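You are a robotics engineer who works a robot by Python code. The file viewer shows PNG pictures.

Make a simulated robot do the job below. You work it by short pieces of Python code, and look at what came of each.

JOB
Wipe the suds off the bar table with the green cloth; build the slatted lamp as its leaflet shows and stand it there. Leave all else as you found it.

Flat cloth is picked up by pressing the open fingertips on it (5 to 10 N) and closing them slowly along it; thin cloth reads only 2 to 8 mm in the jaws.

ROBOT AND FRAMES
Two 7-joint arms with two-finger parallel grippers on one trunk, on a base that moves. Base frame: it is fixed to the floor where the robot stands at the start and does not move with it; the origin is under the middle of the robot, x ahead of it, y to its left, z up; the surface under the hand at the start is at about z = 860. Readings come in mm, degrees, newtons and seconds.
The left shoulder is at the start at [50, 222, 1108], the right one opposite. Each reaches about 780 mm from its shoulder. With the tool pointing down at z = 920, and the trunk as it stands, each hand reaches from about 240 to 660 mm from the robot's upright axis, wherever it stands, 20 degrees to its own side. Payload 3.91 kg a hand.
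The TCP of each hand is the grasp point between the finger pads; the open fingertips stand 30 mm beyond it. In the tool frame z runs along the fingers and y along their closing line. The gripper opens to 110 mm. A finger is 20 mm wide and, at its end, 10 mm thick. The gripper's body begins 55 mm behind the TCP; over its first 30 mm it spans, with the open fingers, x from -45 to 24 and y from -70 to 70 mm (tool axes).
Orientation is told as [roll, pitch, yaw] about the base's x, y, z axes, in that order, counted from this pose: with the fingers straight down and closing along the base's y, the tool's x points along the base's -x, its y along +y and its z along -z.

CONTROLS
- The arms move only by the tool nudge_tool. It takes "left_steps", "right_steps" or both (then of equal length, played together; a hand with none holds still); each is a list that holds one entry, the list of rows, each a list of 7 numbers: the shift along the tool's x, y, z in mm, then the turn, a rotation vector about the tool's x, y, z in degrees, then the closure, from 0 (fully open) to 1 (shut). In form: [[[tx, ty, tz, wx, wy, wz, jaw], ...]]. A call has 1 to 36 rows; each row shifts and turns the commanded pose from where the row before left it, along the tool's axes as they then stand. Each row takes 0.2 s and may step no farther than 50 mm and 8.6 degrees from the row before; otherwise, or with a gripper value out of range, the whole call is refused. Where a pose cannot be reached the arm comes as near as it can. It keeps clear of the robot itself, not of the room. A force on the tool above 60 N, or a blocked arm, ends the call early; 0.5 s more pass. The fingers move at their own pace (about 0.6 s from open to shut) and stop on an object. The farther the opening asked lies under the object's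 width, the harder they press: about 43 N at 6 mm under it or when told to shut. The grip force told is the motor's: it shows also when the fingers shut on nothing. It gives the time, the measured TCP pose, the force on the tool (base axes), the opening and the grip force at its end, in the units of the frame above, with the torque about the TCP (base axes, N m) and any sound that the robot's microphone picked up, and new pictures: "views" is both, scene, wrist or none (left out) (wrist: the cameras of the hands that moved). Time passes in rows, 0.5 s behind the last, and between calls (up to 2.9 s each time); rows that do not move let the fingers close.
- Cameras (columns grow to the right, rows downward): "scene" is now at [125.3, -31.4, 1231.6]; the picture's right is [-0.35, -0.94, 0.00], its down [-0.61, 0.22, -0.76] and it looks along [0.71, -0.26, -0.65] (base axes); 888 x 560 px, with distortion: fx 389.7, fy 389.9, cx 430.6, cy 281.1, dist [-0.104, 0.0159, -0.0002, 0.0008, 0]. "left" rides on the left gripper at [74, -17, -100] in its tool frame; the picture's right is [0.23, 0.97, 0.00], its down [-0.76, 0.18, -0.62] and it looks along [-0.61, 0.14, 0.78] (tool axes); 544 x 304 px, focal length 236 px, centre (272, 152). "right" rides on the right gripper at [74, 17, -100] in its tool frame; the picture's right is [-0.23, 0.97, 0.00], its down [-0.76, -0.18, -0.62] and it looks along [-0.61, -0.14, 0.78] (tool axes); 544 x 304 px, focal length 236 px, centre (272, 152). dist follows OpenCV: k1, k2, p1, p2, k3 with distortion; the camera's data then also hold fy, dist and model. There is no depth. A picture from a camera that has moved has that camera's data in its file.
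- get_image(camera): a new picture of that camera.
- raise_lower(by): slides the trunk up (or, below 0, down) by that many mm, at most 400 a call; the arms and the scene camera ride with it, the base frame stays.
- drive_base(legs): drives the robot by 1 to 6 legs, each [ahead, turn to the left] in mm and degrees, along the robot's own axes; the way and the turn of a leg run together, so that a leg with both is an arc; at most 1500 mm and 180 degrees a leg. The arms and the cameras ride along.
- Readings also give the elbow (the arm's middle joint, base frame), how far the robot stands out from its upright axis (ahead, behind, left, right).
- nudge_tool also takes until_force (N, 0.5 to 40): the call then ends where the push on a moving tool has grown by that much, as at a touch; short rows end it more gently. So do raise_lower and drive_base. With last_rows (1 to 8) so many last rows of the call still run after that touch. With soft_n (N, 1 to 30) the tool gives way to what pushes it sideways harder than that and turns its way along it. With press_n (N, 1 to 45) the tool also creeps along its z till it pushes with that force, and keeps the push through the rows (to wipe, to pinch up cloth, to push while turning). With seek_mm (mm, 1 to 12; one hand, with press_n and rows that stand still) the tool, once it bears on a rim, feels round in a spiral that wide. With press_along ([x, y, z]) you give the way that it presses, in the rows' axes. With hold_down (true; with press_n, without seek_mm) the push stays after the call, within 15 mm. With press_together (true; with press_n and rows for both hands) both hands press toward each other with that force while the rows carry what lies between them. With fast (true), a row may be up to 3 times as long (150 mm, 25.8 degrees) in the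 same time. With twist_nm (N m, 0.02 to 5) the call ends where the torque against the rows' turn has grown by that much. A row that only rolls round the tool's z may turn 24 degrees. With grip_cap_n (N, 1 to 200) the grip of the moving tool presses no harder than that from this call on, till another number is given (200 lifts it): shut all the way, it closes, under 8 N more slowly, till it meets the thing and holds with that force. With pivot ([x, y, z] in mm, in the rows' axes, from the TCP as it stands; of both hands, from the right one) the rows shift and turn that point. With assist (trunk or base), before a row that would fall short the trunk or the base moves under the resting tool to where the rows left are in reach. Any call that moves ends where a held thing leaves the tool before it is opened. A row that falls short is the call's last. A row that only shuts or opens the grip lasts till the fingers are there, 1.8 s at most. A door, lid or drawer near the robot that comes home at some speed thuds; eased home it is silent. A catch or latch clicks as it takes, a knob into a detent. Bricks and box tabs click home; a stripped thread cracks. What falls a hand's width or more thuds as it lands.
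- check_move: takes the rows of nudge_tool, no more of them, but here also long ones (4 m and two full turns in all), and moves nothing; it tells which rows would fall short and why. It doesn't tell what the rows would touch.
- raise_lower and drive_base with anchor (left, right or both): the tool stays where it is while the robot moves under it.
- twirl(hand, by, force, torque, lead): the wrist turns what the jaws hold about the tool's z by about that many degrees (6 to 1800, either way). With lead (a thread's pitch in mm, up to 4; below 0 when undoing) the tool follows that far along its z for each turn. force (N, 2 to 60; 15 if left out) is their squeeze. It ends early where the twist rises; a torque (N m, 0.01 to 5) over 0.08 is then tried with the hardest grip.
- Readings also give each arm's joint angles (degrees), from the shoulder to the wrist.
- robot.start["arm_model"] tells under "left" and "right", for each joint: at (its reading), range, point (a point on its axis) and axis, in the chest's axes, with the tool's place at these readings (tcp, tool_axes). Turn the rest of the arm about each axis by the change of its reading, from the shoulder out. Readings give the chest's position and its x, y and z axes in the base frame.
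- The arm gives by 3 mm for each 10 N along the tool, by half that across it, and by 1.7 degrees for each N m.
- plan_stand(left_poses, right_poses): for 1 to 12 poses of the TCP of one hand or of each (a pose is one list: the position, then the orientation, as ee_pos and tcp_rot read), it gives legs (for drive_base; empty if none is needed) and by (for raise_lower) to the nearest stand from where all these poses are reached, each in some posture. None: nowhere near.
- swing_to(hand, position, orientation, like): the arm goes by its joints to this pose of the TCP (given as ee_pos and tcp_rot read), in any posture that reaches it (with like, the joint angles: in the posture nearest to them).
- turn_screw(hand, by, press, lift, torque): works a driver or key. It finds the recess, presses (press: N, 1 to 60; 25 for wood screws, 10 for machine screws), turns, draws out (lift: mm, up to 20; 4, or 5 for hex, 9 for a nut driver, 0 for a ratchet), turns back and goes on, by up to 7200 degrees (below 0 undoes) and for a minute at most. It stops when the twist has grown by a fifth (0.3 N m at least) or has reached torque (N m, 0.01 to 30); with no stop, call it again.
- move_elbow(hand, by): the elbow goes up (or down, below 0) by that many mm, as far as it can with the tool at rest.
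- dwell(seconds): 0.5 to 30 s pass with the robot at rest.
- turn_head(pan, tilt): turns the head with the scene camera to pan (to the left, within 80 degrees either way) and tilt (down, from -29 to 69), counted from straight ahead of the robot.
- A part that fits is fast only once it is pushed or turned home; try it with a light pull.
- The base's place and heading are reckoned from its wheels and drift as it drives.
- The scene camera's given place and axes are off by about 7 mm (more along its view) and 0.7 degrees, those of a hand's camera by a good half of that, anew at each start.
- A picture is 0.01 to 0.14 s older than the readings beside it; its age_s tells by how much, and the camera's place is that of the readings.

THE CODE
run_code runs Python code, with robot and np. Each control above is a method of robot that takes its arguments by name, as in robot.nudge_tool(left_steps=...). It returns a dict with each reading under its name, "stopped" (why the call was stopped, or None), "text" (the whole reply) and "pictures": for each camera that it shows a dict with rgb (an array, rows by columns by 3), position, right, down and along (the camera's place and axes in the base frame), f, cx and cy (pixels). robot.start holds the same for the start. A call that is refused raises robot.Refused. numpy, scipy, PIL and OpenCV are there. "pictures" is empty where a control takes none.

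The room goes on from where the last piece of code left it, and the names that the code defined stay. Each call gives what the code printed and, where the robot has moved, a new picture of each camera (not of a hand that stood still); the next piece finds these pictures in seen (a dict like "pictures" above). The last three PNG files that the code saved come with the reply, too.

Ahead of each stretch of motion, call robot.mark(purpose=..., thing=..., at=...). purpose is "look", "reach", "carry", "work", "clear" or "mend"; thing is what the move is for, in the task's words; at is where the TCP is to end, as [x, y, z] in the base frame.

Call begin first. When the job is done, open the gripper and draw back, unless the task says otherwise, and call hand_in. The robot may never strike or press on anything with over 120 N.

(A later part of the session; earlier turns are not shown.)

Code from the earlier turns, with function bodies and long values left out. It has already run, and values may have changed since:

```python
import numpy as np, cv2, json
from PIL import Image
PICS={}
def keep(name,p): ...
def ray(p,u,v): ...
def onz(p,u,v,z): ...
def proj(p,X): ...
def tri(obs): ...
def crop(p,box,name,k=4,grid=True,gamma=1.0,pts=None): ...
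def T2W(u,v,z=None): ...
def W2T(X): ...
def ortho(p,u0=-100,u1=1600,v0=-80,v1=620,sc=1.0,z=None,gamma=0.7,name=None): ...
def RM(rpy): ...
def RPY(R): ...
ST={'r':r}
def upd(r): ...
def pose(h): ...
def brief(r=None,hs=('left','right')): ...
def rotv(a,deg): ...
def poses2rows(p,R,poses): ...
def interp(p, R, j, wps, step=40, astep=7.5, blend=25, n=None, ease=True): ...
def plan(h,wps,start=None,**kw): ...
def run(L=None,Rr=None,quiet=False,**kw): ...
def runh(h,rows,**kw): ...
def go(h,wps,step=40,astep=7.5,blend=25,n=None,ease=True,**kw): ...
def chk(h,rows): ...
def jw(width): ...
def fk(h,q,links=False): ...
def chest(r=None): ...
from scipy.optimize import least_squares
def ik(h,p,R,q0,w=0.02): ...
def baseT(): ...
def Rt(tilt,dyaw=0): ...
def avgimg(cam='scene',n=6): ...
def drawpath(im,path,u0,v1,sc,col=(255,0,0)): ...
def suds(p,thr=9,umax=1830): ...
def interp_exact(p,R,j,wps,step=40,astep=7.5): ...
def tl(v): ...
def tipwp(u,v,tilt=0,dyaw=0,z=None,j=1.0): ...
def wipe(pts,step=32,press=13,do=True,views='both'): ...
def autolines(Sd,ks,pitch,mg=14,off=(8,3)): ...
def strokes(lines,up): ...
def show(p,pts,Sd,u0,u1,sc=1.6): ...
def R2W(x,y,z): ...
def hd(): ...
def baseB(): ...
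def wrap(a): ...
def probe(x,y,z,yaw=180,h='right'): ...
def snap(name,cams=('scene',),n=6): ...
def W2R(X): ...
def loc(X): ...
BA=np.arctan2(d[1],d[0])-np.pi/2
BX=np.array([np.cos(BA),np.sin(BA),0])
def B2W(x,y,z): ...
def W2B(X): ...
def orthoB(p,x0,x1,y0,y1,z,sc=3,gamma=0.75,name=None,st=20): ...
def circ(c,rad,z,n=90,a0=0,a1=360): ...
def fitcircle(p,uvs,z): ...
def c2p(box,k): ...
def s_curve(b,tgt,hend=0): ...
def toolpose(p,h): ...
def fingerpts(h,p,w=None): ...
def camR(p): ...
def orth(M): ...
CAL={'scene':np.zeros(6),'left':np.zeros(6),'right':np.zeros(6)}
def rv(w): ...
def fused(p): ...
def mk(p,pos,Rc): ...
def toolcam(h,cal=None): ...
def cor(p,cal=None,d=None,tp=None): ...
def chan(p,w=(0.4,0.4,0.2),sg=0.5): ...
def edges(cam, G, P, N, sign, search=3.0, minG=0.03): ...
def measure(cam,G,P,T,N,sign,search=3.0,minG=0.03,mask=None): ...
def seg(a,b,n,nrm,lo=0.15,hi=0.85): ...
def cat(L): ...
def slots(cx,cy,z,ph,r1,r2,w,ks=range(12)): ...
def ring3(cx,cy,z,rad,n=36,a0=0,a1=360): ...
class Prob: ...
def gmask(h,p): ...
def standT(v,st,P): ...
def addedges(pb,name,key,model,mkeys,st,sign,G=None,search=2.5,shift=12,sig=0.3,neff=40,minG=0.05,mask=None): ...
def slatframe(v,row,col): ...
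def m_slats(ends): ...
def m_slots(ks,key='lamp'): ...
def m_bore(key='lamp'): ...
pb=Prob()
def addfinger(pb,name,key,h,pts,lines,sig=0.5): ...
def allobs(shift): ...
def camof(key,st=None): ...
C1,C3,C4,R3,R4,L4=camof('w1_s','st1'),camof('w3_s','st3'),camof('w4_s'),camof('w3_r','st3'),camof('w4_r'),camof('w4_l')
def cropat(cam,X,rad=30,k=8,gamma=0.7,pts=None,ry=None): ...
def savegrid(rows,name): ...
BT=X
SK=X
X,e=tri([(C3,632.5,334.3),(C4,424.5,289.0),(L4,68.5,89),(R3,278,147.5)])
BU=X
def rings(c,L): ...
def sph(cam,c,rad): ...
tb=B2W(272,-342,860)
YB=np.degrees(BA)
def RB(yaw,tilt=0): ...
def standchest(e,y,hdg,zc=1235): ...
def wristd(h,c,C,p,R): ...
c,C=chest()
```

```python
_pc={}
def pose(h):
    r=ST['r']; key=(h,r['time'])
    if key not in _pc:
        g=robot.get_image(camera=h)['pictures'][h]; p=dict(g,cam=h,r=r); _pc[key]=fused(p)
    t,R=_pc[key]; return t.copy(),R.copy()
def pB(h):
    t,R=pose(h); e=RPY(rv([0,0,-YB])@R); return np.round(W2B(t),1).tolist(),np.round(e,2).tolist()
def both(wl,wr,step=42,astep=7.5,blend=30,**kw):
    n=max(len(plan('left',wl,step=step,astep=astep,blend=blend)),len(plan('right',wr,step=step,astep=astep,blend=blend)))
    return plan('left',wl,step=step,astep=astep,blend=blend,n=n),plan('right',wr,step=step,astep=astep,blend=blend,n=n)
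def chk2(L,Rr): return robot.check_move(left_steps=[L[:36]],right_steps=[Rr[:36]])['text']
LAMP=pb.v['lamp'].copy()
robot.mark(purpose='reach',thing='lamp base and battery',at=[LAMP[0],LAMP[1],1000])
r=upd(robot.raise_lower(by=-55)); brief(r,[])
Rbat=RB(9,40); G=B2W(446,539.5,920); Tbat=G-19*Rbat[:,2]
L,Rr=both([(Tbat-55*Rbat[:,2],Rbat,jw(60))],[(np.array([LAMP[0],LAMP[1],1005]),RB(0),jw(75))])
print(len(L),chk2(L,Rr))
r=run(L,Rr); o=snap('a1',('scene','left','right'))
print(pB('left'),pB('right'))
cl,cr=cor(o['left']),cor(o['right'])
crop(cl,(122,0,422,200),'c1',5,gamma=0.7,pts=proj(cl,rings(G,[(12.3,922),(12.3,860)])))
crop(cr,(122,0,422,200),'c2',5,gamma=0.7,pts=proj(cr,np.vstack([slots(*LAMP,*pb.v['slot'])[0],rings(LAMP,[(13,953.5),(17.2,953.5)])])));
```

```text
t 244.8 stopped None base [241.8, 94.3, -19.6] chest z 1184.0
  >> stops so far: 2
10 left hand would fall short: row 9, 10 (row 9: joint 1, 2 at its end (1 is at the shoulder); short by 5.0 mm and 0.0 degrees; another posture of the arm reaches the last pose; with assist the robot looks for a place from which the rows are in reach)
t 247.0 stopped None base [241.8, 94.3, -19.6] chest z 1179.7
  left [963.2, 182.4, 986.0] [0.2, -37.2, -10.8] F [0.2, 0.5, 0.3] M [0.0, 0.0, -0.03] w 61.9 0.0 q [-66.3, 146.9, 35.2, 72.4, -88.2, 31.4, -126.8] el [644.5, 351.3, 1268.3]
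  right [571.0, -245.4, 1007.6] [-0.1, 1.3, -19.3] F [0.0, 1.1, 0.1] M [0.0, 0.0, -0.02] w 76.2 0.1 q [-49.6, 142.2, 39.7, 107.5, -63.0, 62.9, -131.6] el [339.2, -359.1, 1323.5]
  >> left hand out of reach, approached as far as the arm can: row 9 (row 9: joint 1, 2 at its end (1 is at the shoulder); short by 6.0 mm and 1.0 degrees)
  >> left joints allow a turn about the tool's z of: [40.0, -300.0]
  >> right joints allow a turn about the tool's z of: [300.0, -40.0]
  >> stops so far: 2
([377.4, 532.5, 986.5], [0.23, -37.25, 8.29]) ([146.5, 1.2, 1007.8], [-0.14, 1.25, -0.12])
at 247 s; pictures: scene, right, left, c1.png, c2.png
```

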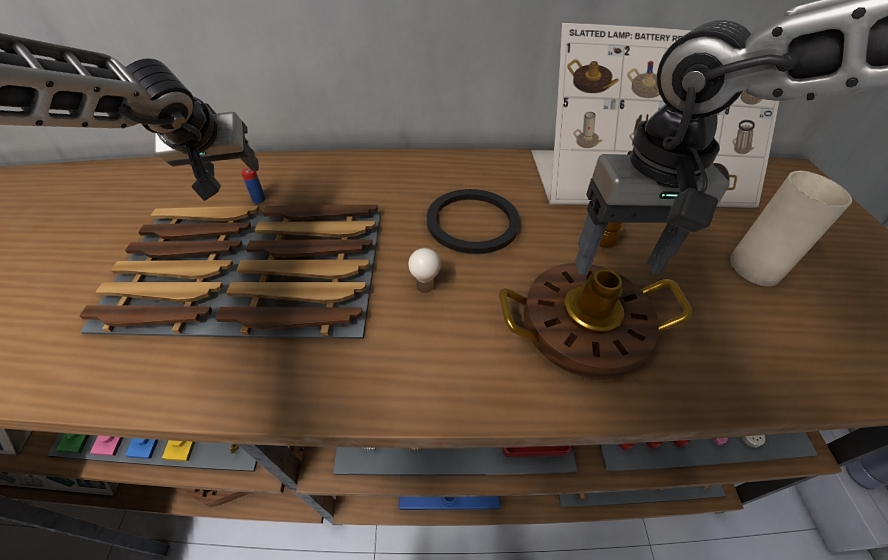

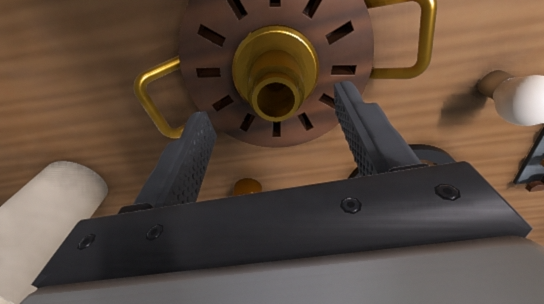

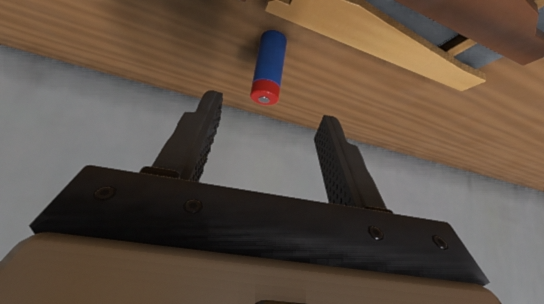

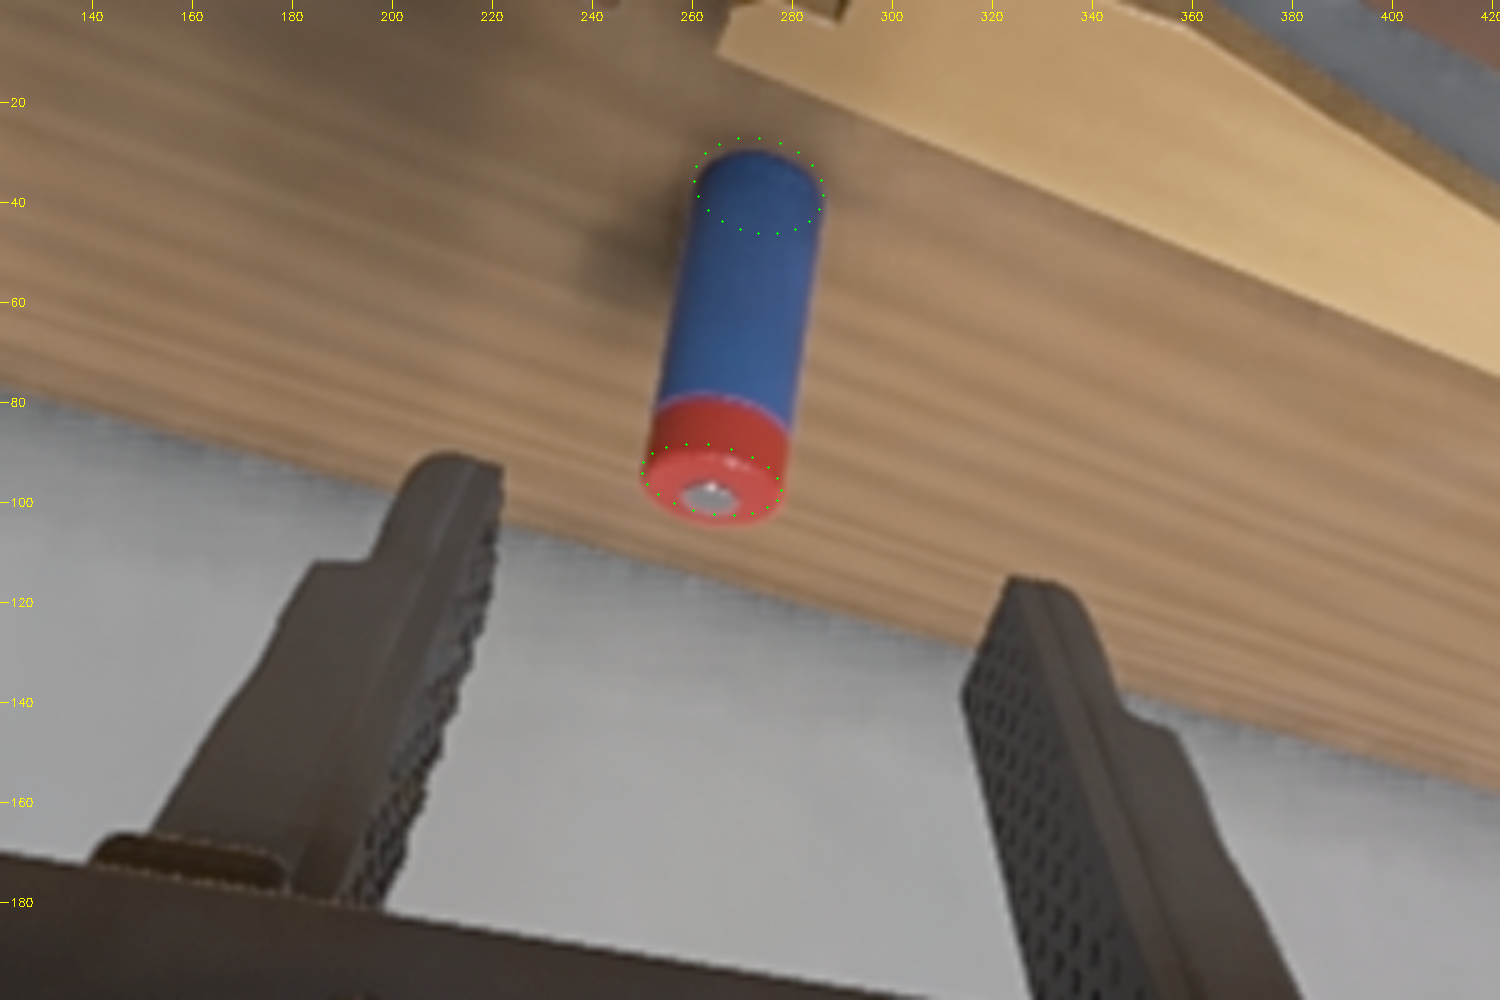

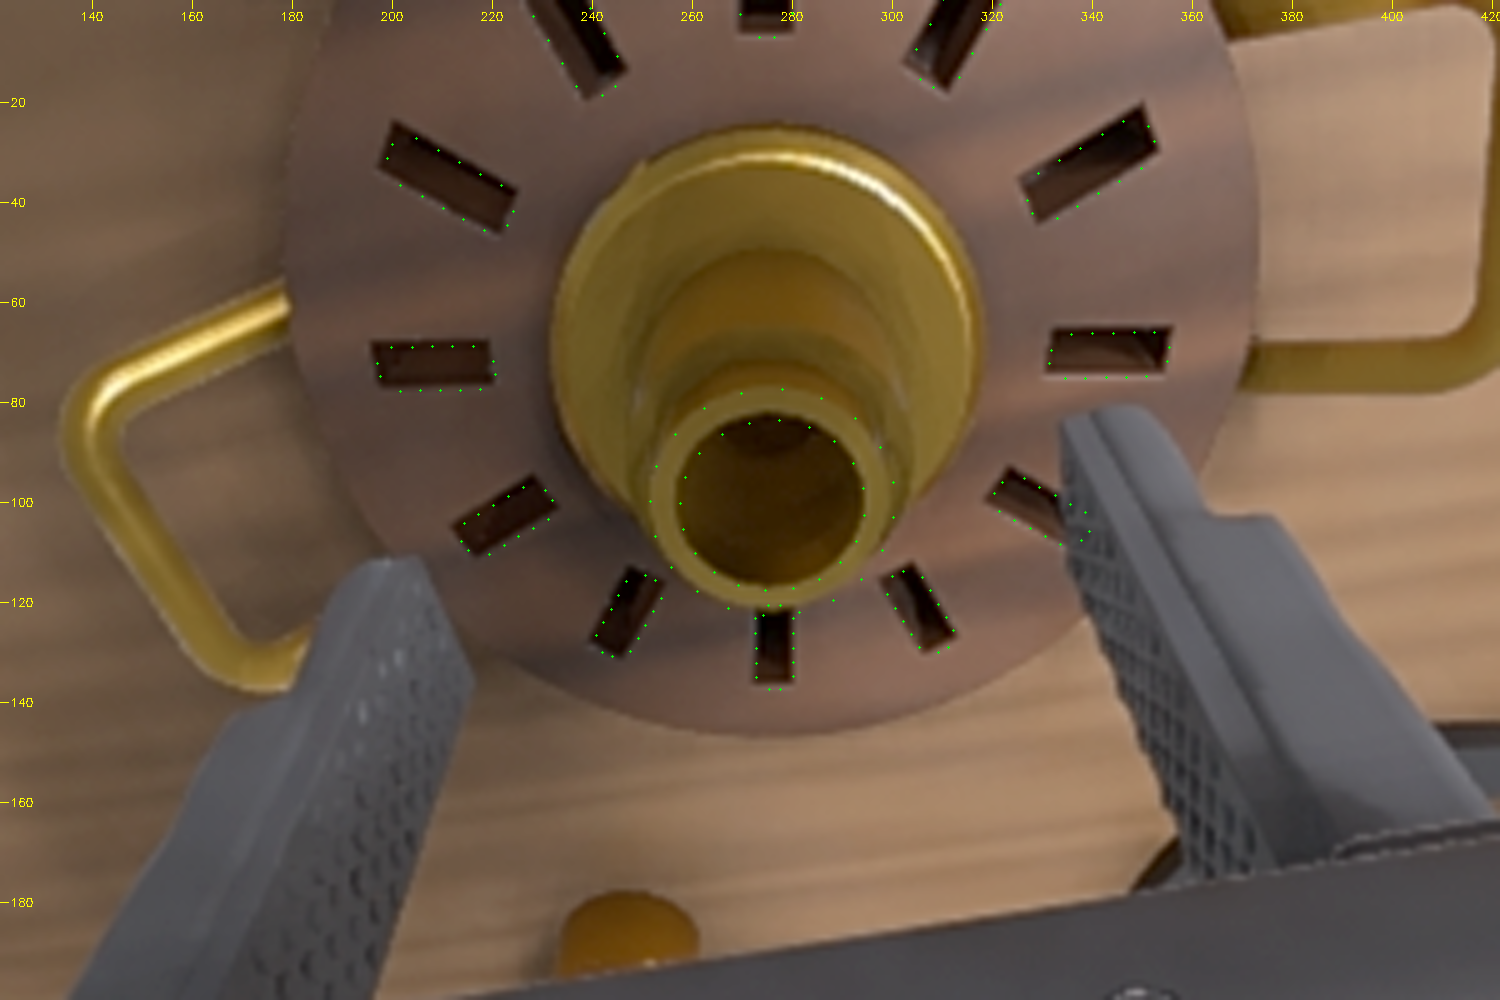

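```python
def qnow(h): return np.array(ST['r'][h+'_joint angles'],float)
def ikW(h,p,R,q0,w=0.02):
    c,C=chest(); return ik(h,C.T@(p-c),C.T@R,q0,w)
def fkW(h,q):
    c,C=chest(); p,R,pts=fk(h,q,True); return c+C@p,C@R,[c+C@x for x in pts]
pre=Tbat-75*Rbat[:,2]
for q0 in ([70,30,-70,60,-90,40,-110],[50,30,-40,60,-120,50,-110],[90,30,-90,60,-90,40,-110]):
    q,e=ikW('left',pre,Rbat,q0); q2,e2=ikW('left',Tbat,Rbat,q); print(q,round(e,2),q2,round(e2,2))
qa=qnow('left'); qb,_=ikW('left',pre,Rbat,[70,30,-70,60,-90,40,-110])
for t in np.linspace(0,1,9):
    p_,R_,pts=fkW('left',qa+(qb-qa)*t); print(round(t,2),W2B(p_),W2B(pts[3]))
```

```text
[  83.8   44.   -87.8   71.7 -121.4   56.1 -133.6] 0.01 [  78.2   31.6  -86.8   46.7 -117.1   45.7 -145.2] 0.01
[  66.1   39.7  -56.2   71.7 -136.    67.3 -143.7] 0.01 [  67.2   28.5  -57.4   46.7 -135.6   54.1 -153.2] 0.01
[  94.9   42.9 -107.1   71.7 -112.9   48.6 -128.8] 0.01 [  85.    31.1 -104.1   46.7 -105.7   40.1 -142. ] 0.02
0.0 [376.9 533.4 985.3] [  16.2  588.8 1267.5]
0.12 [ 336.6  729.9 1086.9] [ -55.2  645.5 1308.8]
0.25 [ 240.2  873.5 1119.2] [-131.6  690.5 1306.3]
0.38 [ 151.9  945.  1072.3] [-188.8  720.7 1264.8]
0.5 [121.  941.  981.9] [-208.9  734.1 1201.6]
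0.62 [157.9 873.3 902.2] [-186.6  730.3 1140.8]
0.75 [237.8 765.  873.8] [-130.3  709.9 1105.4]
0.88 [323.  642.7 907.8] [ -59.4  675.  1109.7]
1.0 [386.4 530.1 992. ] [   2.6  628.3 1155.8]
at 247 s; pictures: none, as the robot has not moved
```

```python
def swingpath(h,qa,qb,n=11):
    P=[fkW(h,qa+(qb-qa)*t) for t in np.linspace(0,1,n)]
    a,b=P[0][0],P[-1][0]; d=(b-a)/max(np.linalg.norm(b-a),1e-6)
    dev=max(np.linalg.norm((p-a)-np.clip((p-a)@d,0,np.linalg.norm(b-a))*d) for p,_,_ in P)
    return dev,min(p[2] for p,_,_ in P),P
for (e,y,z,t) in [(200,640,1020,30),(160,660,1020,25),(120,640,1020,20),(180,700,1020,30),(140,600,1020,20)]:
    for q0 in ([30,80,-40,90,-90,60,-130],[50,75,-55,90,-90,60,-130],[80,70,-85,90,-90,60,-130]):
        R=RB(9,t); q,e_=ikW('left',B2W(e,y,z),R,q0); dev,zmin,P=swingpath('left',qa,q)
        print((e,y,z,t),q,round(e_,1),'dev',round(dev),'zmin',round(zmin))
```

```text
(200, 640, 1020, 30) [  44.8   78.   -37.9  106.9 -112.7   74.6 -145.5] 0.0 dev 190 zmin 985
(200, 640, 1020, 30) [  57.6   80.4  -53.1  106.9 -110.6   71.4 -144.2] 0.0 dev 211 zmin 985
(200, 640, 1020, 30) [  84.7   82.1  -83.3  106.9 -107.9   67.1 -142.6] 0.0 dev 254 zmin 985
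(160, 660, 1020, 25) [  38.3   86.9  -34.1  109.4 -103.8   73.2 -148.2] 0.0 dev 159 zmin 985
(160, 660, 1020, 25) [  54.7   87.7  -51.3  109.3 -103.1   72.1 -147.9] 0.0 dev 182 zmin 985
(160, 660, 1020, 25) [  84.1   88.2  -81.6  109.3 -102.4   71.  -147.7] 0.0 dev 227 zmin 985
(120, 640, 1020, 20) [  35.3   93.1  -33.2  116.8  -98.3   74.3 -144.2] 0.0 dev 162 zmin 985
(120, 640, 1020, 20) [  53.6   92.2  -50.7  116.8  -99.    75.6 -144.4] 0.0 dev 189 zmin 985
(120, 640, 1020, 20) [  84.    91.7  -80.3  116.8  -99.6   76.7 -144.6] 0.0 dev 228 zmin 985
(180, 700, 1020, 30) [  36.6   88.2  -34.5  102.5 -103.3   64.9 -154.7] 0.0 dev 142 zmin 985
(180, 700, 1020, 30) [  53.5   88.7  -51.9  102.4 -102.8   64.2 -154.6] 0.0 dev 170 zmin 985
(180, 700, 1020, 30) [  83.2   88.9  -82.2  102.4 -102.4   63.5 -154.4] 0.0 dev 220 zmin 985
(140, 600, 1020, 20) [  43.7   81.1  -36.1  117.5 -105.4   85.1 -138.3] 0.0 dev 195 zmin 985
(140, 600, 1020, 20) [  57.7   83.1  -51.7  117.5 -103.9   82.3 -137.5] 0.0 dev 214 zmin 985
(140, 600, 1020, 20) [  85.8   84.4  -81.8  117.5 -102.1   79.  -136.8] 0.0 dev 253 zmin 985
at 247 s; pictures: none, as the robot has not moved
```

```python
def swing(h,p,R,like):
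    r=upd(robot.swing_to(hand=h,position=[float(x) for x in p],orientation=[float(x) for x in RPY(R)],like=[float(x) for x in like])); brief(r,[h]); return r
robot.mark(purpose='mend',thing='battery',at=B2W(210,630,1020).tolist())
R=RB(9,30); q,_=ikW('left',B2W(210,630,1020),R,[48,75,-42,100,-110,70,-140]); print(q,swingpath('left',qnow('left'),q)[:2])
swing('left',B2W(210,630,1020),R,q)
rows=plan('left',[(Tbat-50*Rbat[:,2],Rbat,jw(60)),(Tbat,Rbat,jw(50))]); print(chk('left',rows))
NL=B2W(108,90,0)
rows=plan('right',[(np.array([LAMP[0],LAMP[1],945]),RB(0),jw(70)),(NL+[0,0,955],RB(0),1)]); print(chk('right',rows))
```

```text
[  50.2   75.7  -42.9  105.9 -113.9   75.6 -144.4] (np.float64(211.75663499579292), np.float64(985.3174708211361))
t 251.2 stopped None base [241.8, 94.3, -19.6] chest z 1182.1
  left [836.8, 327.3, 1019.7] [0.0, -29.9, -10.1] F [-0.1, -0.2, -0.1] M [0.0, -0.02, -0.03] w 61.9 0.1 q [48.1, 75.3, -40.9, 106.0, -114.4, 75.8, -144.4] el [530.2, 535.4, 1135.3]
  >> stops so far: 2
every row is in reach
right hand would fall short: row 6 (row 6: joint 1, 2 at its end (1 is at the shoulder); short by 7.0 mm and 0.0 degrees; another posture of the arm reaches the last pose; with assist the robot looks for a place from which the rows are in reach)
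at 251 s; pictures: scene, left
```

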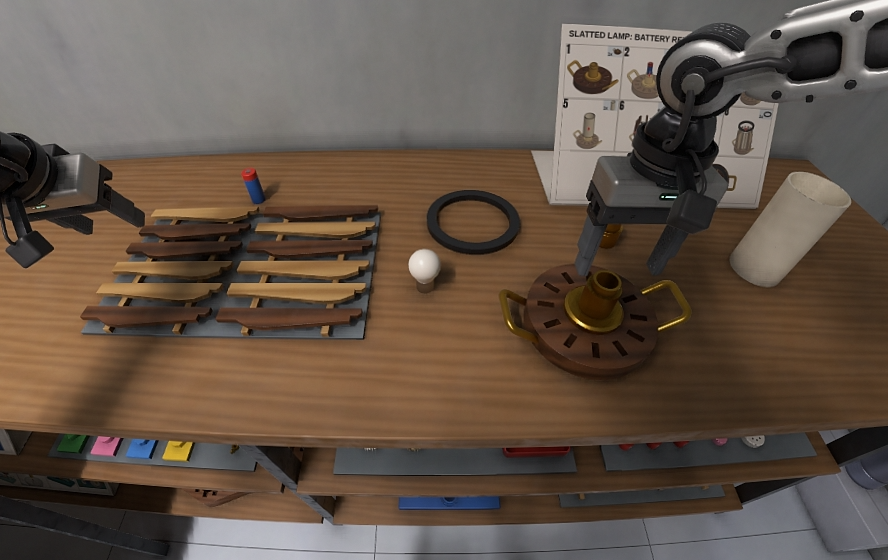

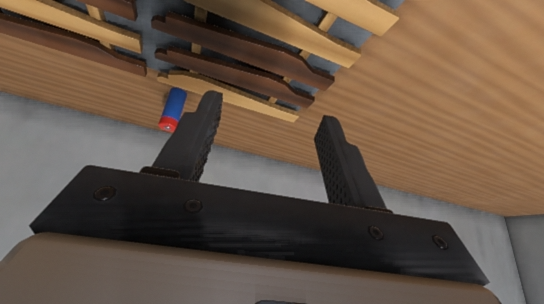

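```python
qa=qnow('right')
for (e,y,z,yw) in [(110,-90,1030,0),(110,-130,1030,0),(90,-160,1030,0),(130,-60,1030,0)]:
    for q0 in ([35,80,-35,110,-90,95,-130],[55,75,-55,110,-90,95,-130]):
        q,e_=ikW('right',B2W(e,y,z),RB(yw),q0); dev,zmin,P=swingpath('right',qa,q)
        dt=min(np.hypot(*(W2B(p)[:2]-[260,-335])) for p,_,_ in P)
        print((e,y,z),q,round(e_,1),'dev',round(dev),'zmin',round(zmin),'tube',round(dt),[W2B(p).round().tolist() for p,_,_ in P[2:9:3]])
```

```text
(110, -90, 1030) [  55.9   61.3  -40.4  114.9  -97.   113.3 -135.1] 0.0 dev 141 zmin 1008 tube 213 [[131.0, -141.0, 1062.0], [68.0, -223.0, 1049.0], [78.0, -165.0, 1012.0]]
(110, -90, 1030) [  66.3   65.7  -54.   114.9  -92.9  106.8 -134.5] 0.0 dev 145 zmin 1008 tube 210 [[131.0, -146.0, 1065.0], [66.0, -227.0, 1049.0], [79.0, -161.0, 1011.0]]
(110, -130, 1030) [  53.    66.8  -37.6  112.1  -96.7  111.3 -142.7] 0.0 dev 113 zmin 1008 tube 205 [[136.0, -139.0, 1064.0], [75.0, -233.0, 1061.0], [77.0, -195.0, 1021.0]]
(110, -130, 1030) [  64.5   71.   -52.4  112.1  -92.6  105.3 -142.2] 0.0 dev 120 zmin 1008 tube 204 [[135.0, -145.0, 1067.0], [70.0, -239.0, 1061.0], [77.0, -193.0, 1019.0]]
(90, -160, 1030) [  47.2   74.7  -33.4  113.7  -93.7  107.7 -147.1] 0.0 dev 82 zmin 1008 tube 207 [[137.0, -129.0, 1063.0], [77.0, -227.0, 1070.0], [66.0, -211.0, 1033.0]]
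(90, -160, 1030) [  61.6   78.4  -50.7  113.7  -90.5  102.6 -146.9] 0.0 dev 91 zmin 1008 tube 205 [[136.0, -139.0, 1067.0], [70.0, -239.0, 1071.0], [63.0, -212.0, 1029.0]]
(130, -60, 1030) [  60.1   54.3  -44.4  111.5  -99.4  114.8 -132. ] 0.0 dev 178 zmin 1001 tube 206 [[132.0, -150.0, 1063.0], [70.0, -228.0, 1038.0], [93.0, -148.0, 1001.0]]
(130, -60, 1030) [  69.2   58.4  -56.6  111.5  -94.7  108.1 -131.1] 0.0 dev 179 zmin 1001 tube 204 [[131.0, -153.0, 1065.0], [70.0, -228.0, 1038.0], [95.0, -143.0, 1001.0]]
at 251 s; pictures: none, as the robot has not moved
```

```python
robot.mark(purpose='mend',thing='lamp base',at=B2W(115,-80,1025).tolist())
q,_=ikW('right',B2W(115,-80,1025),RB(0),[68,70,-58,110,-90,95,-130]); print(q,swingpath('right',qnow('right'),q)[:2])
swing('right',B2W(115,-80,1025),RB(0),q)
robot.mark(purpose='reach',thing='lamp base and battery',at=[LAMP[0],LAMP[1],947])
G=B2W(447.5,539.5,921); Tbat=G-19*Rbat[:,2]
L,Rr=both([(Tbat-70*Rbat[:,2],Rbat,jw(56)),(Tbat-28*Rbat[:,2],Rbat,jw(52))],[(np.array([LAMP[0],LAMP[1],1005]),RB(0),jw(72)),(np.array([LAMP[0],LAMP[1],975]),RB(0),jw(70))],step=36)
t=chk2(L,Rr); print(len(L),t)
if 'every row' in t:
    r=run(L,Rr); o=snap('a2',('scene','left','right'))
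    print(pB('left'),pB('right'))
    cl,cr=cor(o['left']),cor(o['right'])
    crop(cl,(122,0,422,200),'c1',5,gamma=0.7,pts=proj(cl,rings(G,[(12.3,922),(12.3,860)])))
    crop(cr,(122,0,422,200),'c2',5,gamma=0.7,pts=proj(cr,np.vstack([slots(*LAMP,*pb.v['slot'])[0],rings(LAMP,[(13,953.5),(17.2,953.5)])])));
```

```text
[  71.2   64.9  -60.8  114.4  -92.3  104.2 -133.1] (np.float64(157.037604812529), np.float64(1004.0277458884598))
t 255.6 stopped None base [241.8, 94.3, -19.6] chest z 1178.1
  right [514.1, -311.8, 1022.9] [0.1, 0.2, -19.1] F [0.8, 0.8, -1.3] M [-0.02, 0.0, 0.03] w 76.2 0.0 q [69.3, 64.3, -58.0, 114.1, -92.6, 105.6, -133.3] el [262.4, -422.0, 1136.5]
  >> stops so far: 2
8 every row is in reach
t 258.1 stopped None base [241.8, 94.3, -19.6] chest z 1178.0
  left [1002.3, 169.7, 957.5] [-0.1, -39.9, -10.1] F [0.2, -1.1, 0.4] M [0.03, 0.0, 0.01] w 52.0 0.1 q [64.9, 32.2, -52.5, 57.4, -138.9, 61.0, -150.7] el [635.9, 345.1, 1079.4]
  right [576.8, -244.3, 976.2] [-0.2, 0.0, -19.0] F [0.4, -0.8, -1.0] M [0.03, 0.01, -0.01] w 70.6 0.0 q [72.1, 48.8, -69.5, 107.7, -99.4, 100.0, -124.3] el [337.6, -396.3, 1119.2]
  >> left joints allow a turn about the tool's z of: [30.0, -340.0]
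  >> right joints allow a turn about the tool's z of: [300.0, -40.0]
  >> stops so far: 2
([418.2, 534.1, 957.4], [-0.07, -39.95, 9.04]) ([152.2, 3.9, 976.0], [-0.18, -0.06, 0.09])
at 258 s; pictures: scene, right, left, c1.png, c2.png
```

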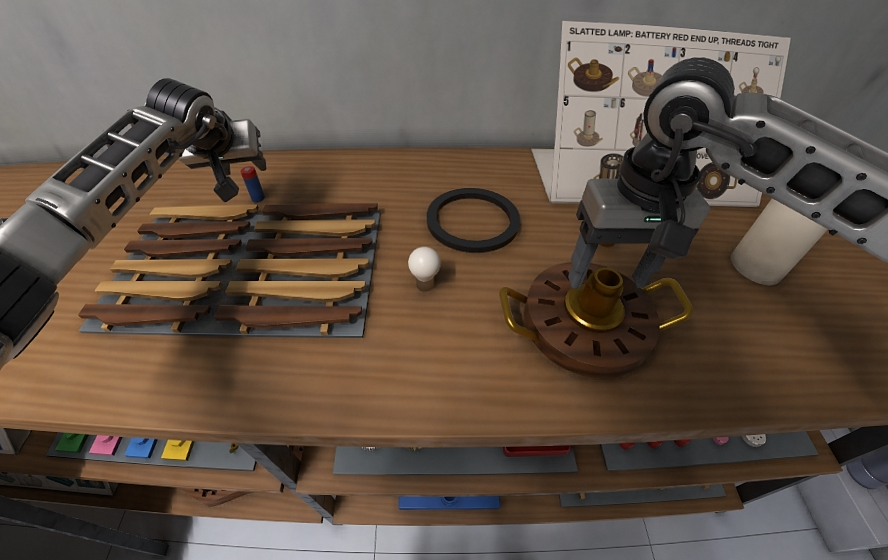

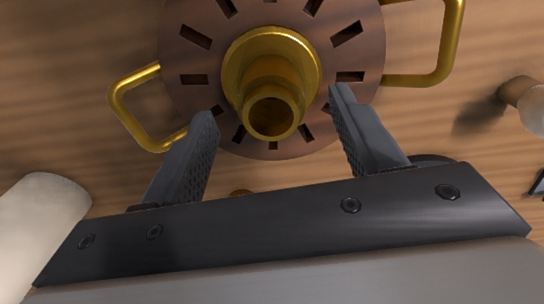

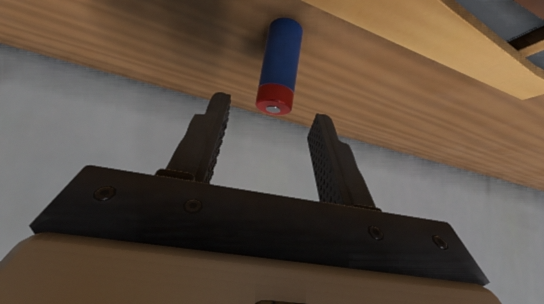

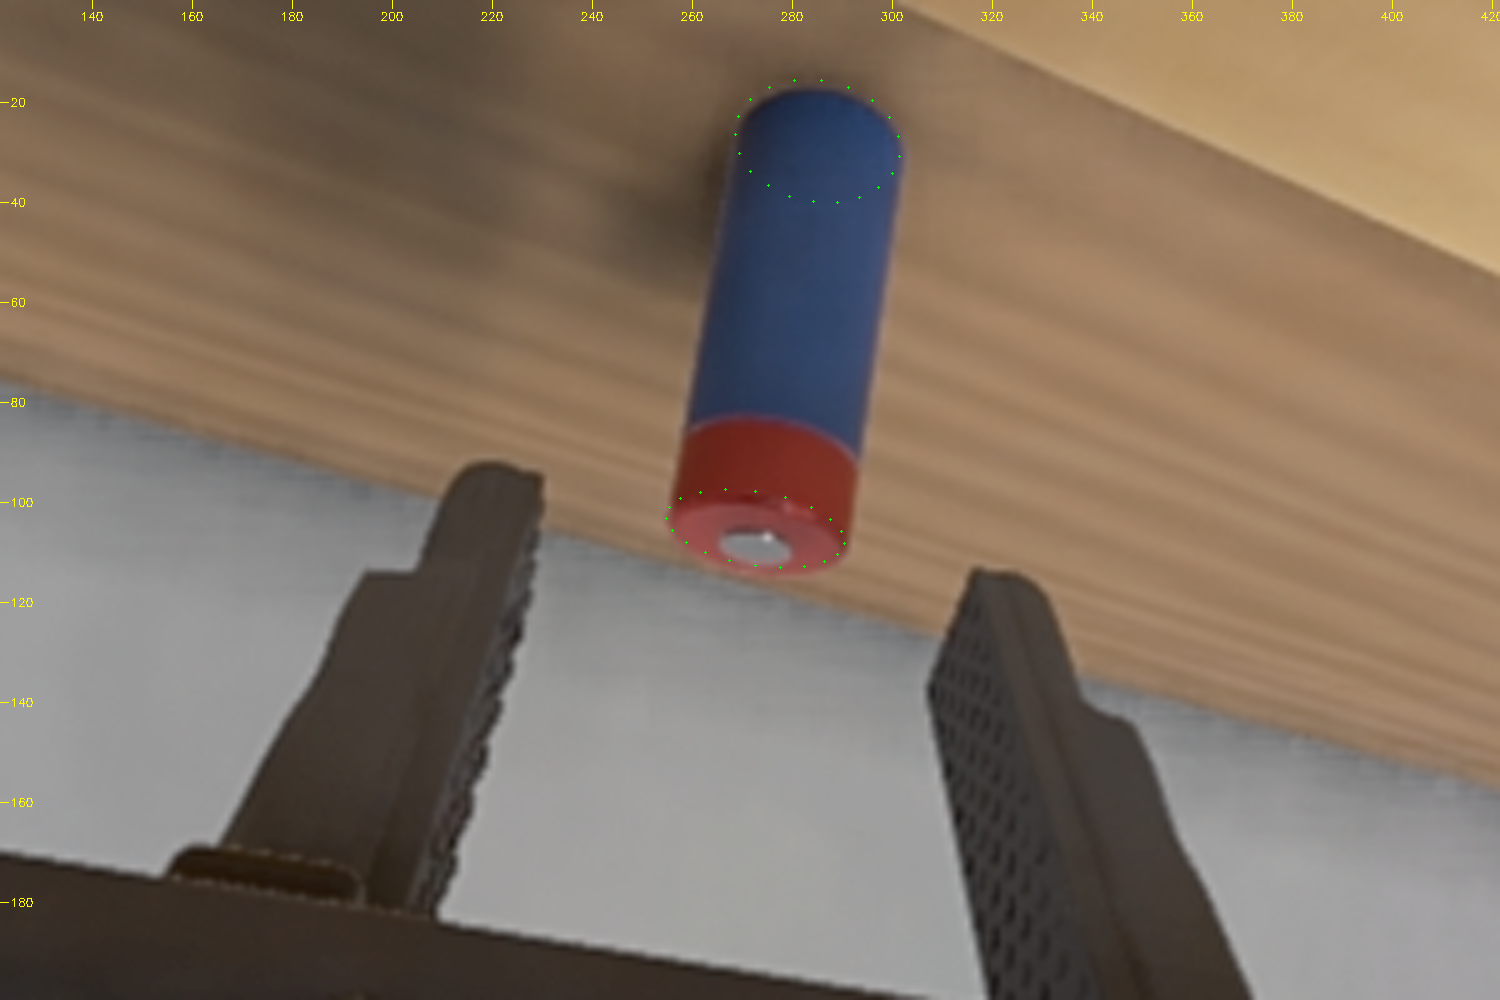

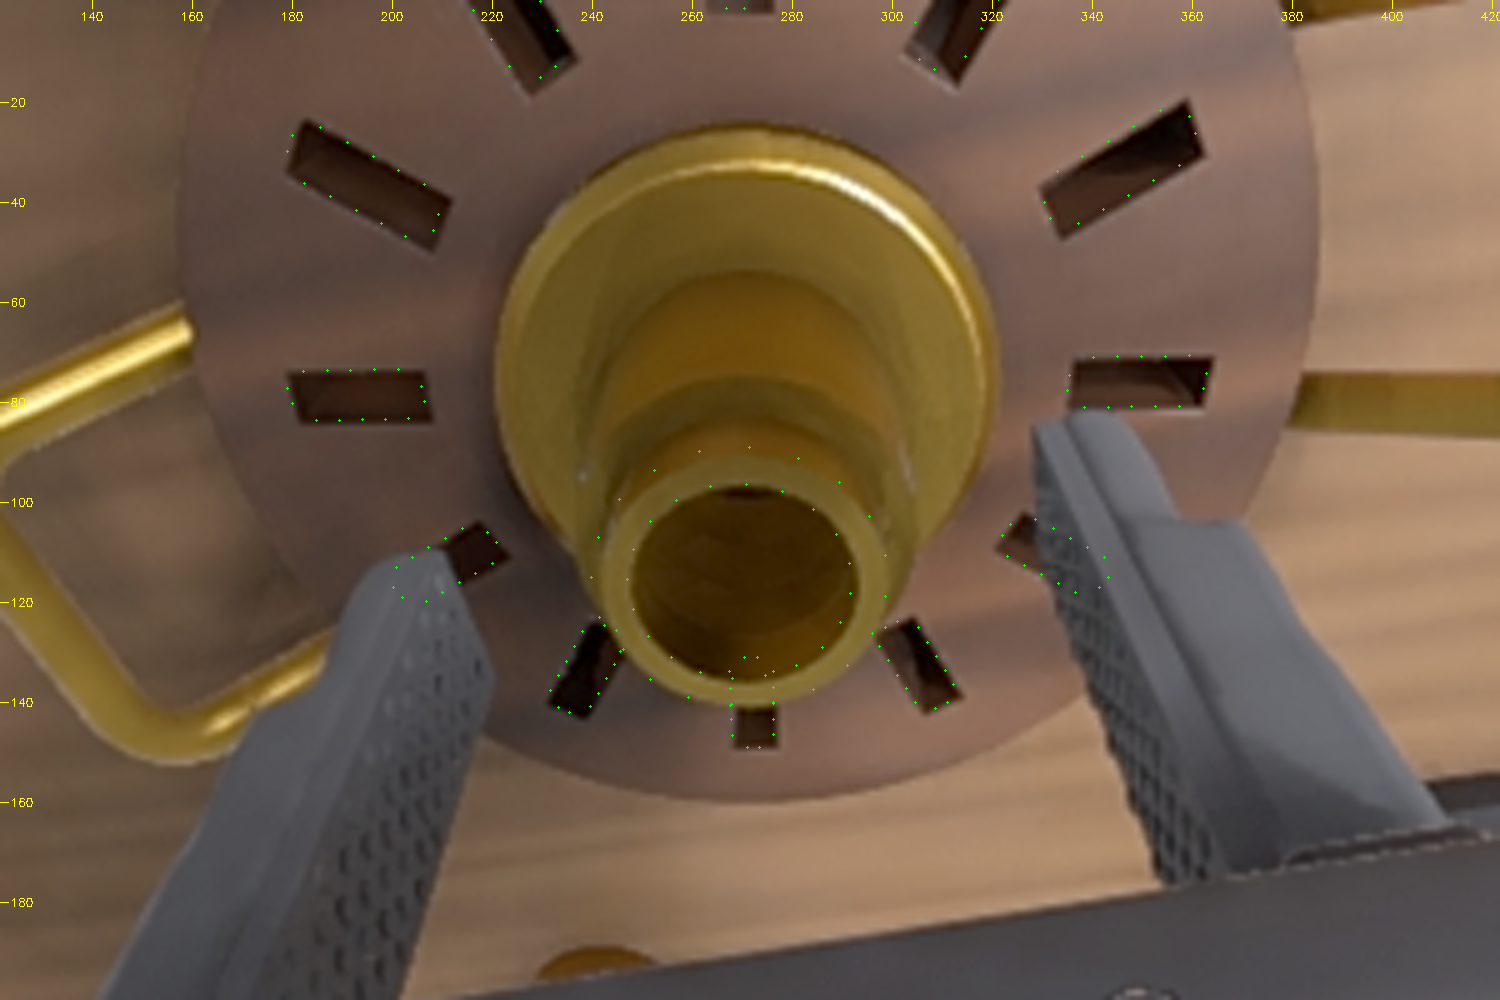

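```python
G=B2W(448,539.3,922); Tbat=G-18.5*Rbat[:,2]
L,Rr=both([(Tbat,Rbat,jw(42))],[(np.array([LAMP[0]+0.5,LAMP[1],944]),RB(0),jw(60))],step=14)
L+=[[0,0,0,0,0,0,jw(30)],[0,0,0,0,0,0,1.],[0,0,0,0,0,0,1.]]; Rr+=[[0,0,0,0,0,0,jw(48)],[0,0,0,0,0,0,1.],[0,0,0,0,0,0,1.]]
r=run(L,Rr); o=snap('a3',('scene','left','right')); print(pB('left'),pB('right'))
```

```text
t 260.4 stopped None base [241.8, 94.3, -19.6] chest z 1178.0
  left [1020.4, 167.5, 935.7] [-0.1, -39.9, -10.1] F [-0.5, -0.7, 0.0] M [-0.02, -0.02, 0.06] w 24.8 42.9 q [66.5, 27.3, -53.2, 45.7, -138.0, 55.2, -155.3] el [641.6, 321.8, 1079.5]
  right [575.7, -244.8, 944.1] [0.0, -0.1, -19.0] F [-0.3, 1.0, 0.6] M [0.0, 0.0, -0.01] w 42.8 42.9 q [68.8, 48.8, -71.4, 107.0, -102.7, 96.2, -125.1] el [333.1, -397.9, 1109.1]
  >> left joints allow a turn about the tool's z of: [20.0, -340.0]
  >> right joints allow a turn about the tool's z of: [300.0, -40.0]
  >> stops so far: 2
([436.3, 537.4, 935.6], [-0.0, -39.87, 8.94]) ([151.4, 4.0, 944.4], [-0.07, -0.13, 0.14])
at 260 s; pictures: scene, right, left
```

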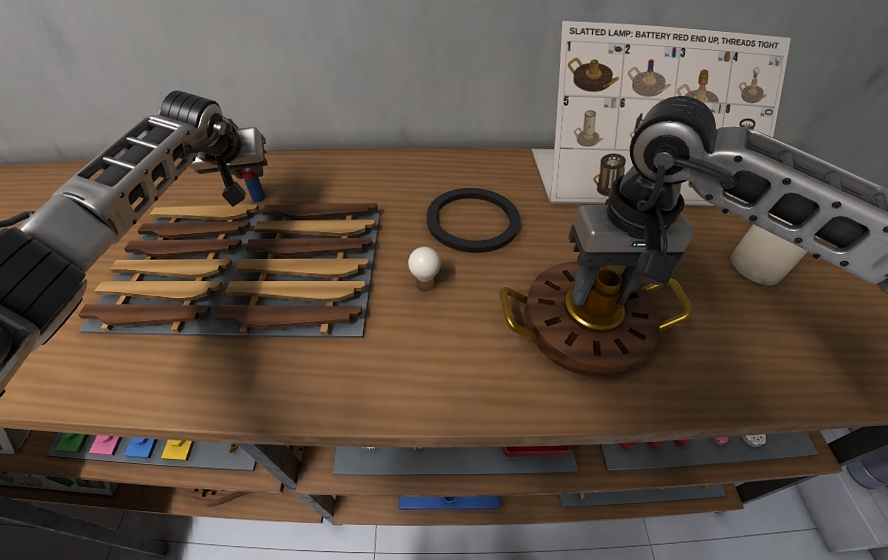

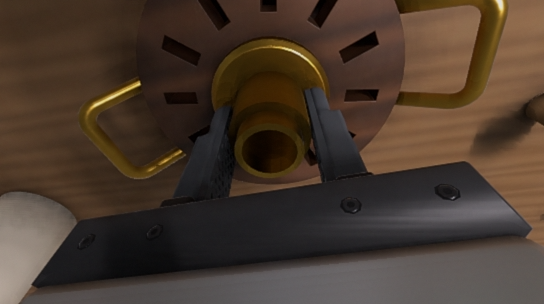

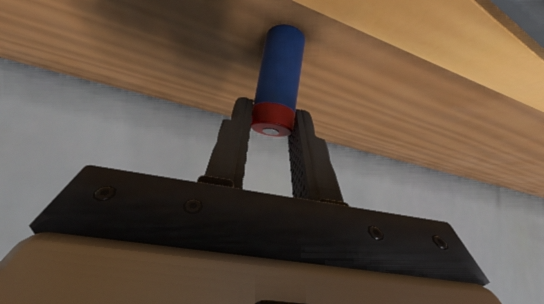

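```python
pl,Rl=pose('left'); pr,Rr_=pose('right')
BATG=Rl.T@(np.array([G[0],G[1],860])-pl); BATAX=Rl.T@np.array([0,0,1.]); print(BATG,BATAX)
robot.mark(purpose='carry',thing='lamp base and battery',at=(NL+[0,0,944]).tolist())
L,Rr=both([(pl+[0,0,70]-15*BX,Rl,1,25),(B2W(215,290,1060),RB(-35,40),1)],[(pr+[0,0,12],Rr_,1,6),(NL+[0,0,pr[2]+12],Rr_,1,20),(NL+[0,0,pr[2]+3],Rr_,1,5)],step=36,blend=10)
t=chk2(L,Rr); print(len(L),t)
if 'every row' in t:
    r=run(L,Rr)
    r=run(Rr=[[0,0,1.5,0,0,0,1.]]*5,until_force=4)
    print(pB('left'),pB('right'))
```

```text
[39.4  0.1 65.6] [-0.6 -0.  -0.8]
13 every row is in reach
t 263.4 stopped None base [241.8, 94.3, -19.6] chest z 1180.5
  left [729.2, 5.6, 1059.7] [0.2, -40.1, -54.2] F [-0.4, -0.4, -1.1] M [-0.01, 0.01, -0.02] w 24.8 42.6 q [64.3, 35.9, -54.1, 115.2, -123.8, 82.4, -148.5] el [632.6, 363.6, 1080.3]
  right [563.7, -146.8, 948.4] [0.0, 0.0, -19.0] F [0.3, -0.2, -8.5] M [-0.01, -0.02, 0.02] w 42.8 43.0 q [68.9, 37.9, -73.7, 114.3, -104.1, 99.5, -107.5] el [374.2, -365.2, 1095.7]
  >> left joints allow a turn about the tool's z of: [30.0, -360.0]
  >> right joints allow a turn about the tool's z of: [280.0, -60.0]
  >> stops so far: 2
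t 264.9 stopped stopped in row 5 (right hand): the force on the tool changed by as much as was asked; the commanded pose now lies on the row's line, as far along as the tool got base [241.8, 94.3, -19.6] chest z 1180.4
  right [565.4, -148.9, 944.3] [0.0, 0.0, -19.0] F [-0.5, 0.3, -7.5] M [0.0, -0.03, -0.02] w 42.8 43.2 q [68.5, 37.9, -73.9, 114.0, -104.5, 99.0, -107.8] el [377.9, -365.0, 1097.8]
  >> right joints allow a turn about the tool's z of: [280.0, -60.0]
  >> stops so far: 2
  >> stopped in row 5 (right hand): the force on the tool changed by as much as was asked; the commanded pose now lies on the row's line, as far along as the tool got
([214.5, 289.6, 1059.9], [0.38, -39.99, -35.11]) ([109.9, 90.7, 944.1], [-0.05, -0.01, 0.14])
at 265 s; pictures: scene, right, left
```

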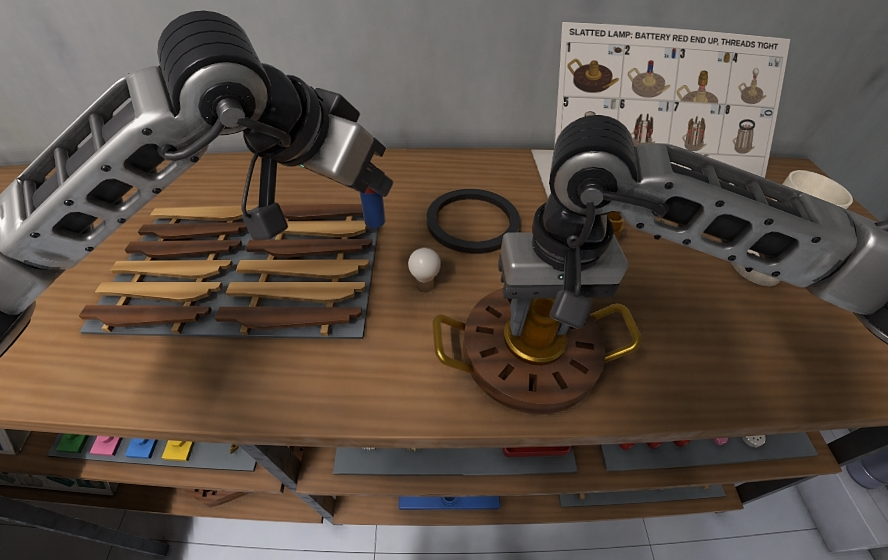

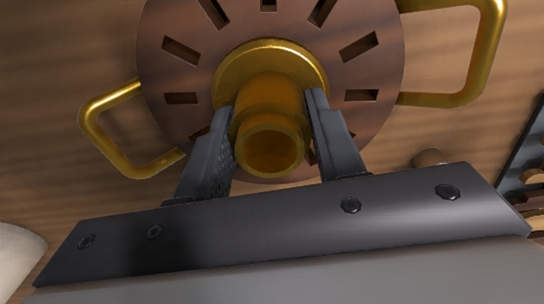

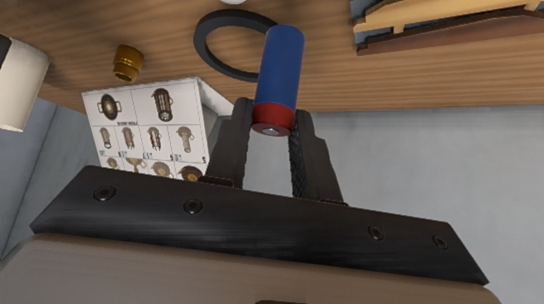

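```python
robot.mark(purpose='clear',thing='lamp base',at=(NL+[0,0,1005]).tolist())
r=run(Rr=[[0,0,2.3,0,0,0,1.],[0,0,0,0,0,0,1.],[0,0,0,0,0,0,jw(50)],[0,0,0,0,0,0,jw(66)]])
pr,Rr_=pose('right'); pl,Rl=pose('left')
stem=np.array([pr[0],pr[1],953.5])
Rins=RB(-62,40)
def bat_tcp(bottom,R=Rins): return bottom-R@BATG
robot.mark(purpose='carry',thing='battery',at=bat_tcp(stem+[0,0,14]).tolist())
wr=[(np.array([pr[0],pr[1],1008]),Rr_,jw(66),25),(np.array([SK[0],SK[1],985]),RB(0),jw(66)),(np.array([SK[0],SK[1],955]),RB(0),jw(66),20)]
Rr=plan('right',wr,step=36,blend=20)
L=[[0,0,0,0,0,0,1.]]*5+plan('left',[(bat_tcp(stem+[0,0,30]),Rins,1),(bat_tcp(stem+[0,0,14]),Rins,1,10)],step=30,blend=15)
n=max(len(L),len(Rr)); Rr+=[[0,0,0,0,0,0,Rr[-1][6]]]*(n-len(Rr)); L+=[[0,0,0,0,0,0,1.]]*(n-len(L))
t=chk2(L,Rr); print(len(L),t)
if 'every row' in t:
    r=run(L,Rr); o=snap('a4',('scene','left','right')); print(pB('left'),pB('right'))
```

```text
t 266.3 stopped None base [241.8, 94.3, -19.6] chest z 1180.5
  right [563.2, -149.0, 942.1] [0.1, -0.1, -19.0] F [-0.5, -0.4, -0.4] M [0.03, -0.01, -0.01] w 65.8 0.0 q [68.2, 38.0, -74.0, 114.1, -104.8, 98.7, -107.8] el [378.0, -370.0, 1092.1]
  >> right joints allow a turn about the tool's z of: [280.0, -60.0]
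  >> stops so far: 2
15 every row is in reach
t 269.8 stopped None base [241.8, 94.3, -19.6] chest z 1179.3
  left [562.6, -136.1, 1044.1] [0.0, -40.1, -81.5] F [-0.2, -0.1, -1.6] M [0.03, 0.01, -0.02] w 24.8 43.0 q [66.9, 10.5, -66.6, 113.6, -125.8, 80.9, -150.2] el [633.7, 230.0, 1069.9]
  right [713.2, -378.9, 954.9] [-0.3, -0.2, -19.5] F [-0.1, 0.5, 0.0] M [-0.04, 0.0, -0.04] w 65.8 0.1 q [82.1, 28.6, -78.6, 44.6, -100.6, 90.3, -164.6] el [425.6, -338.5, 1147.0]
  >> left joints allow a turn about the tool's z of: [120.0, -360.0]
  >> right joints allow a turn about the tool's z of: [340.0, 0.0]
  >> stops so far: 2
([103.5, 100.3, 1043.8], [0.04, -40.02, -62.42]) ([324.8, -79.1, 955.0], [-0.31, -0.15, -0.37])
at 270 s; pictures: scene, right, left
```

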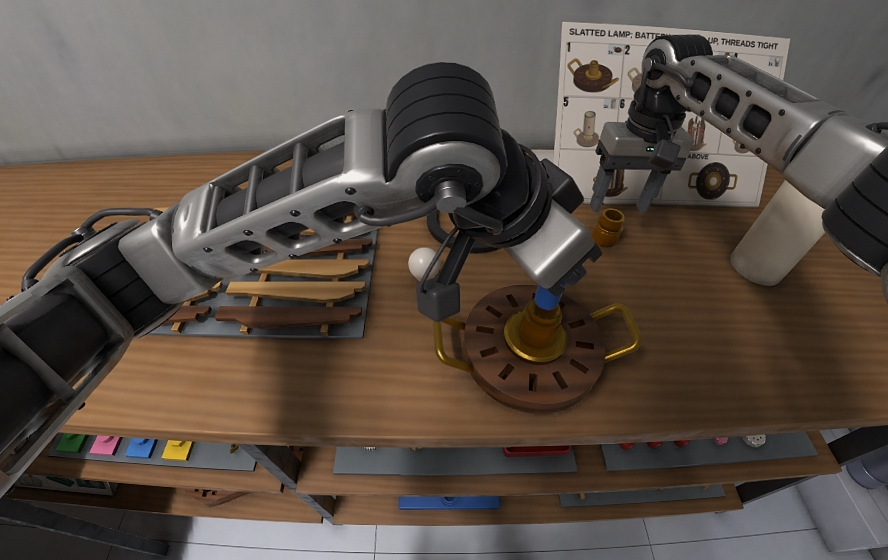

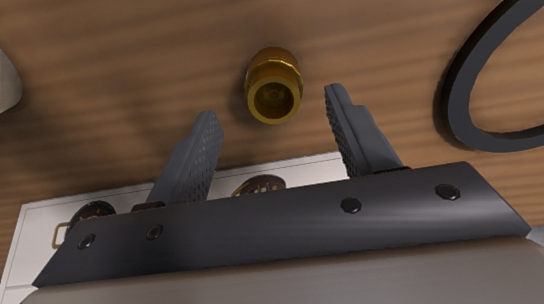

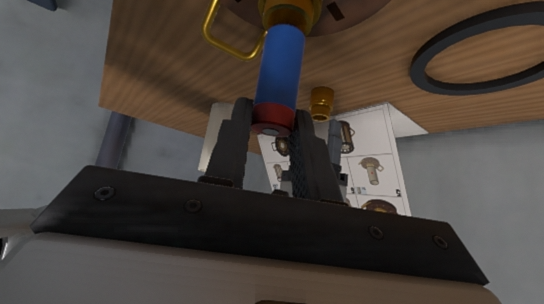

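```python
SL_=pb.v['slot'].copy()
def fitlamp(key,ks,lamp0,shift=4,z=None,bore=False,d=None):
    p=PICS[key]; cam=cor(p,d=d); G_=chan(p); x=np.array(lamp0,float); mask=None if p['cam']=='scene' else gmask(p['cam'],p)
    for it,srch in enumerate((shift,2.0,1.5)):
        mdl=lambda x:slots(x[0],x[1],lamp0[2],x[2],*SL_,ks=ks)
        x3=x[[0,1,3]]; P,T,N=mdl(x3); m,n,ok,b=measure(cam,G_,P,T,N,1,srch,0.05,mask)
        f=lambda y:((proj(cam,mdl(y)[0][ok])-m[ok])*n[ok]).sum(1)
        so=least_squares(f,x3,loss='soft_l1',f_scale=0.3); x[[0,1,3]]=so.x
    return x,float(np.median(np.abs(so.fun))),int(ok.sum())
L0=np.array([stem[0],stem[1],LAMP[2],LAMP[3]])
LAMP2,e,n=fitlamp('a4_s',[1,2,3,4,5,6,7,8,9],L0); print(W2B(LAMP2[:3]),LAMP2[3],e,n)
cs,cl=cor(PICS['a4_s']),cor(PICS['a4_l']); tl_,Rl=fused(PICS['a4_l'])
bb=tl_+Rl@BATG; ax=Rl@BATAX; print('bottom',W2B(bb),ax)
P=np.vstack([rings(LAMP2,[(13,953.5),(17.2,953.5)]),rings(bb,[(12.4,bb[2])])])
savegrid([[cropat(cs,bb,40,10,pts=P),cropat(cl,bb,40,10,pts=P)]],'c1')
```

```text
[109.1  88.6 893.3] -0.9170347783944899 0.15786037135794664 126
bottom [109.1  89.7 968.2] [-0.  0.  1.]
at 270 s; pictures: c1.png
```

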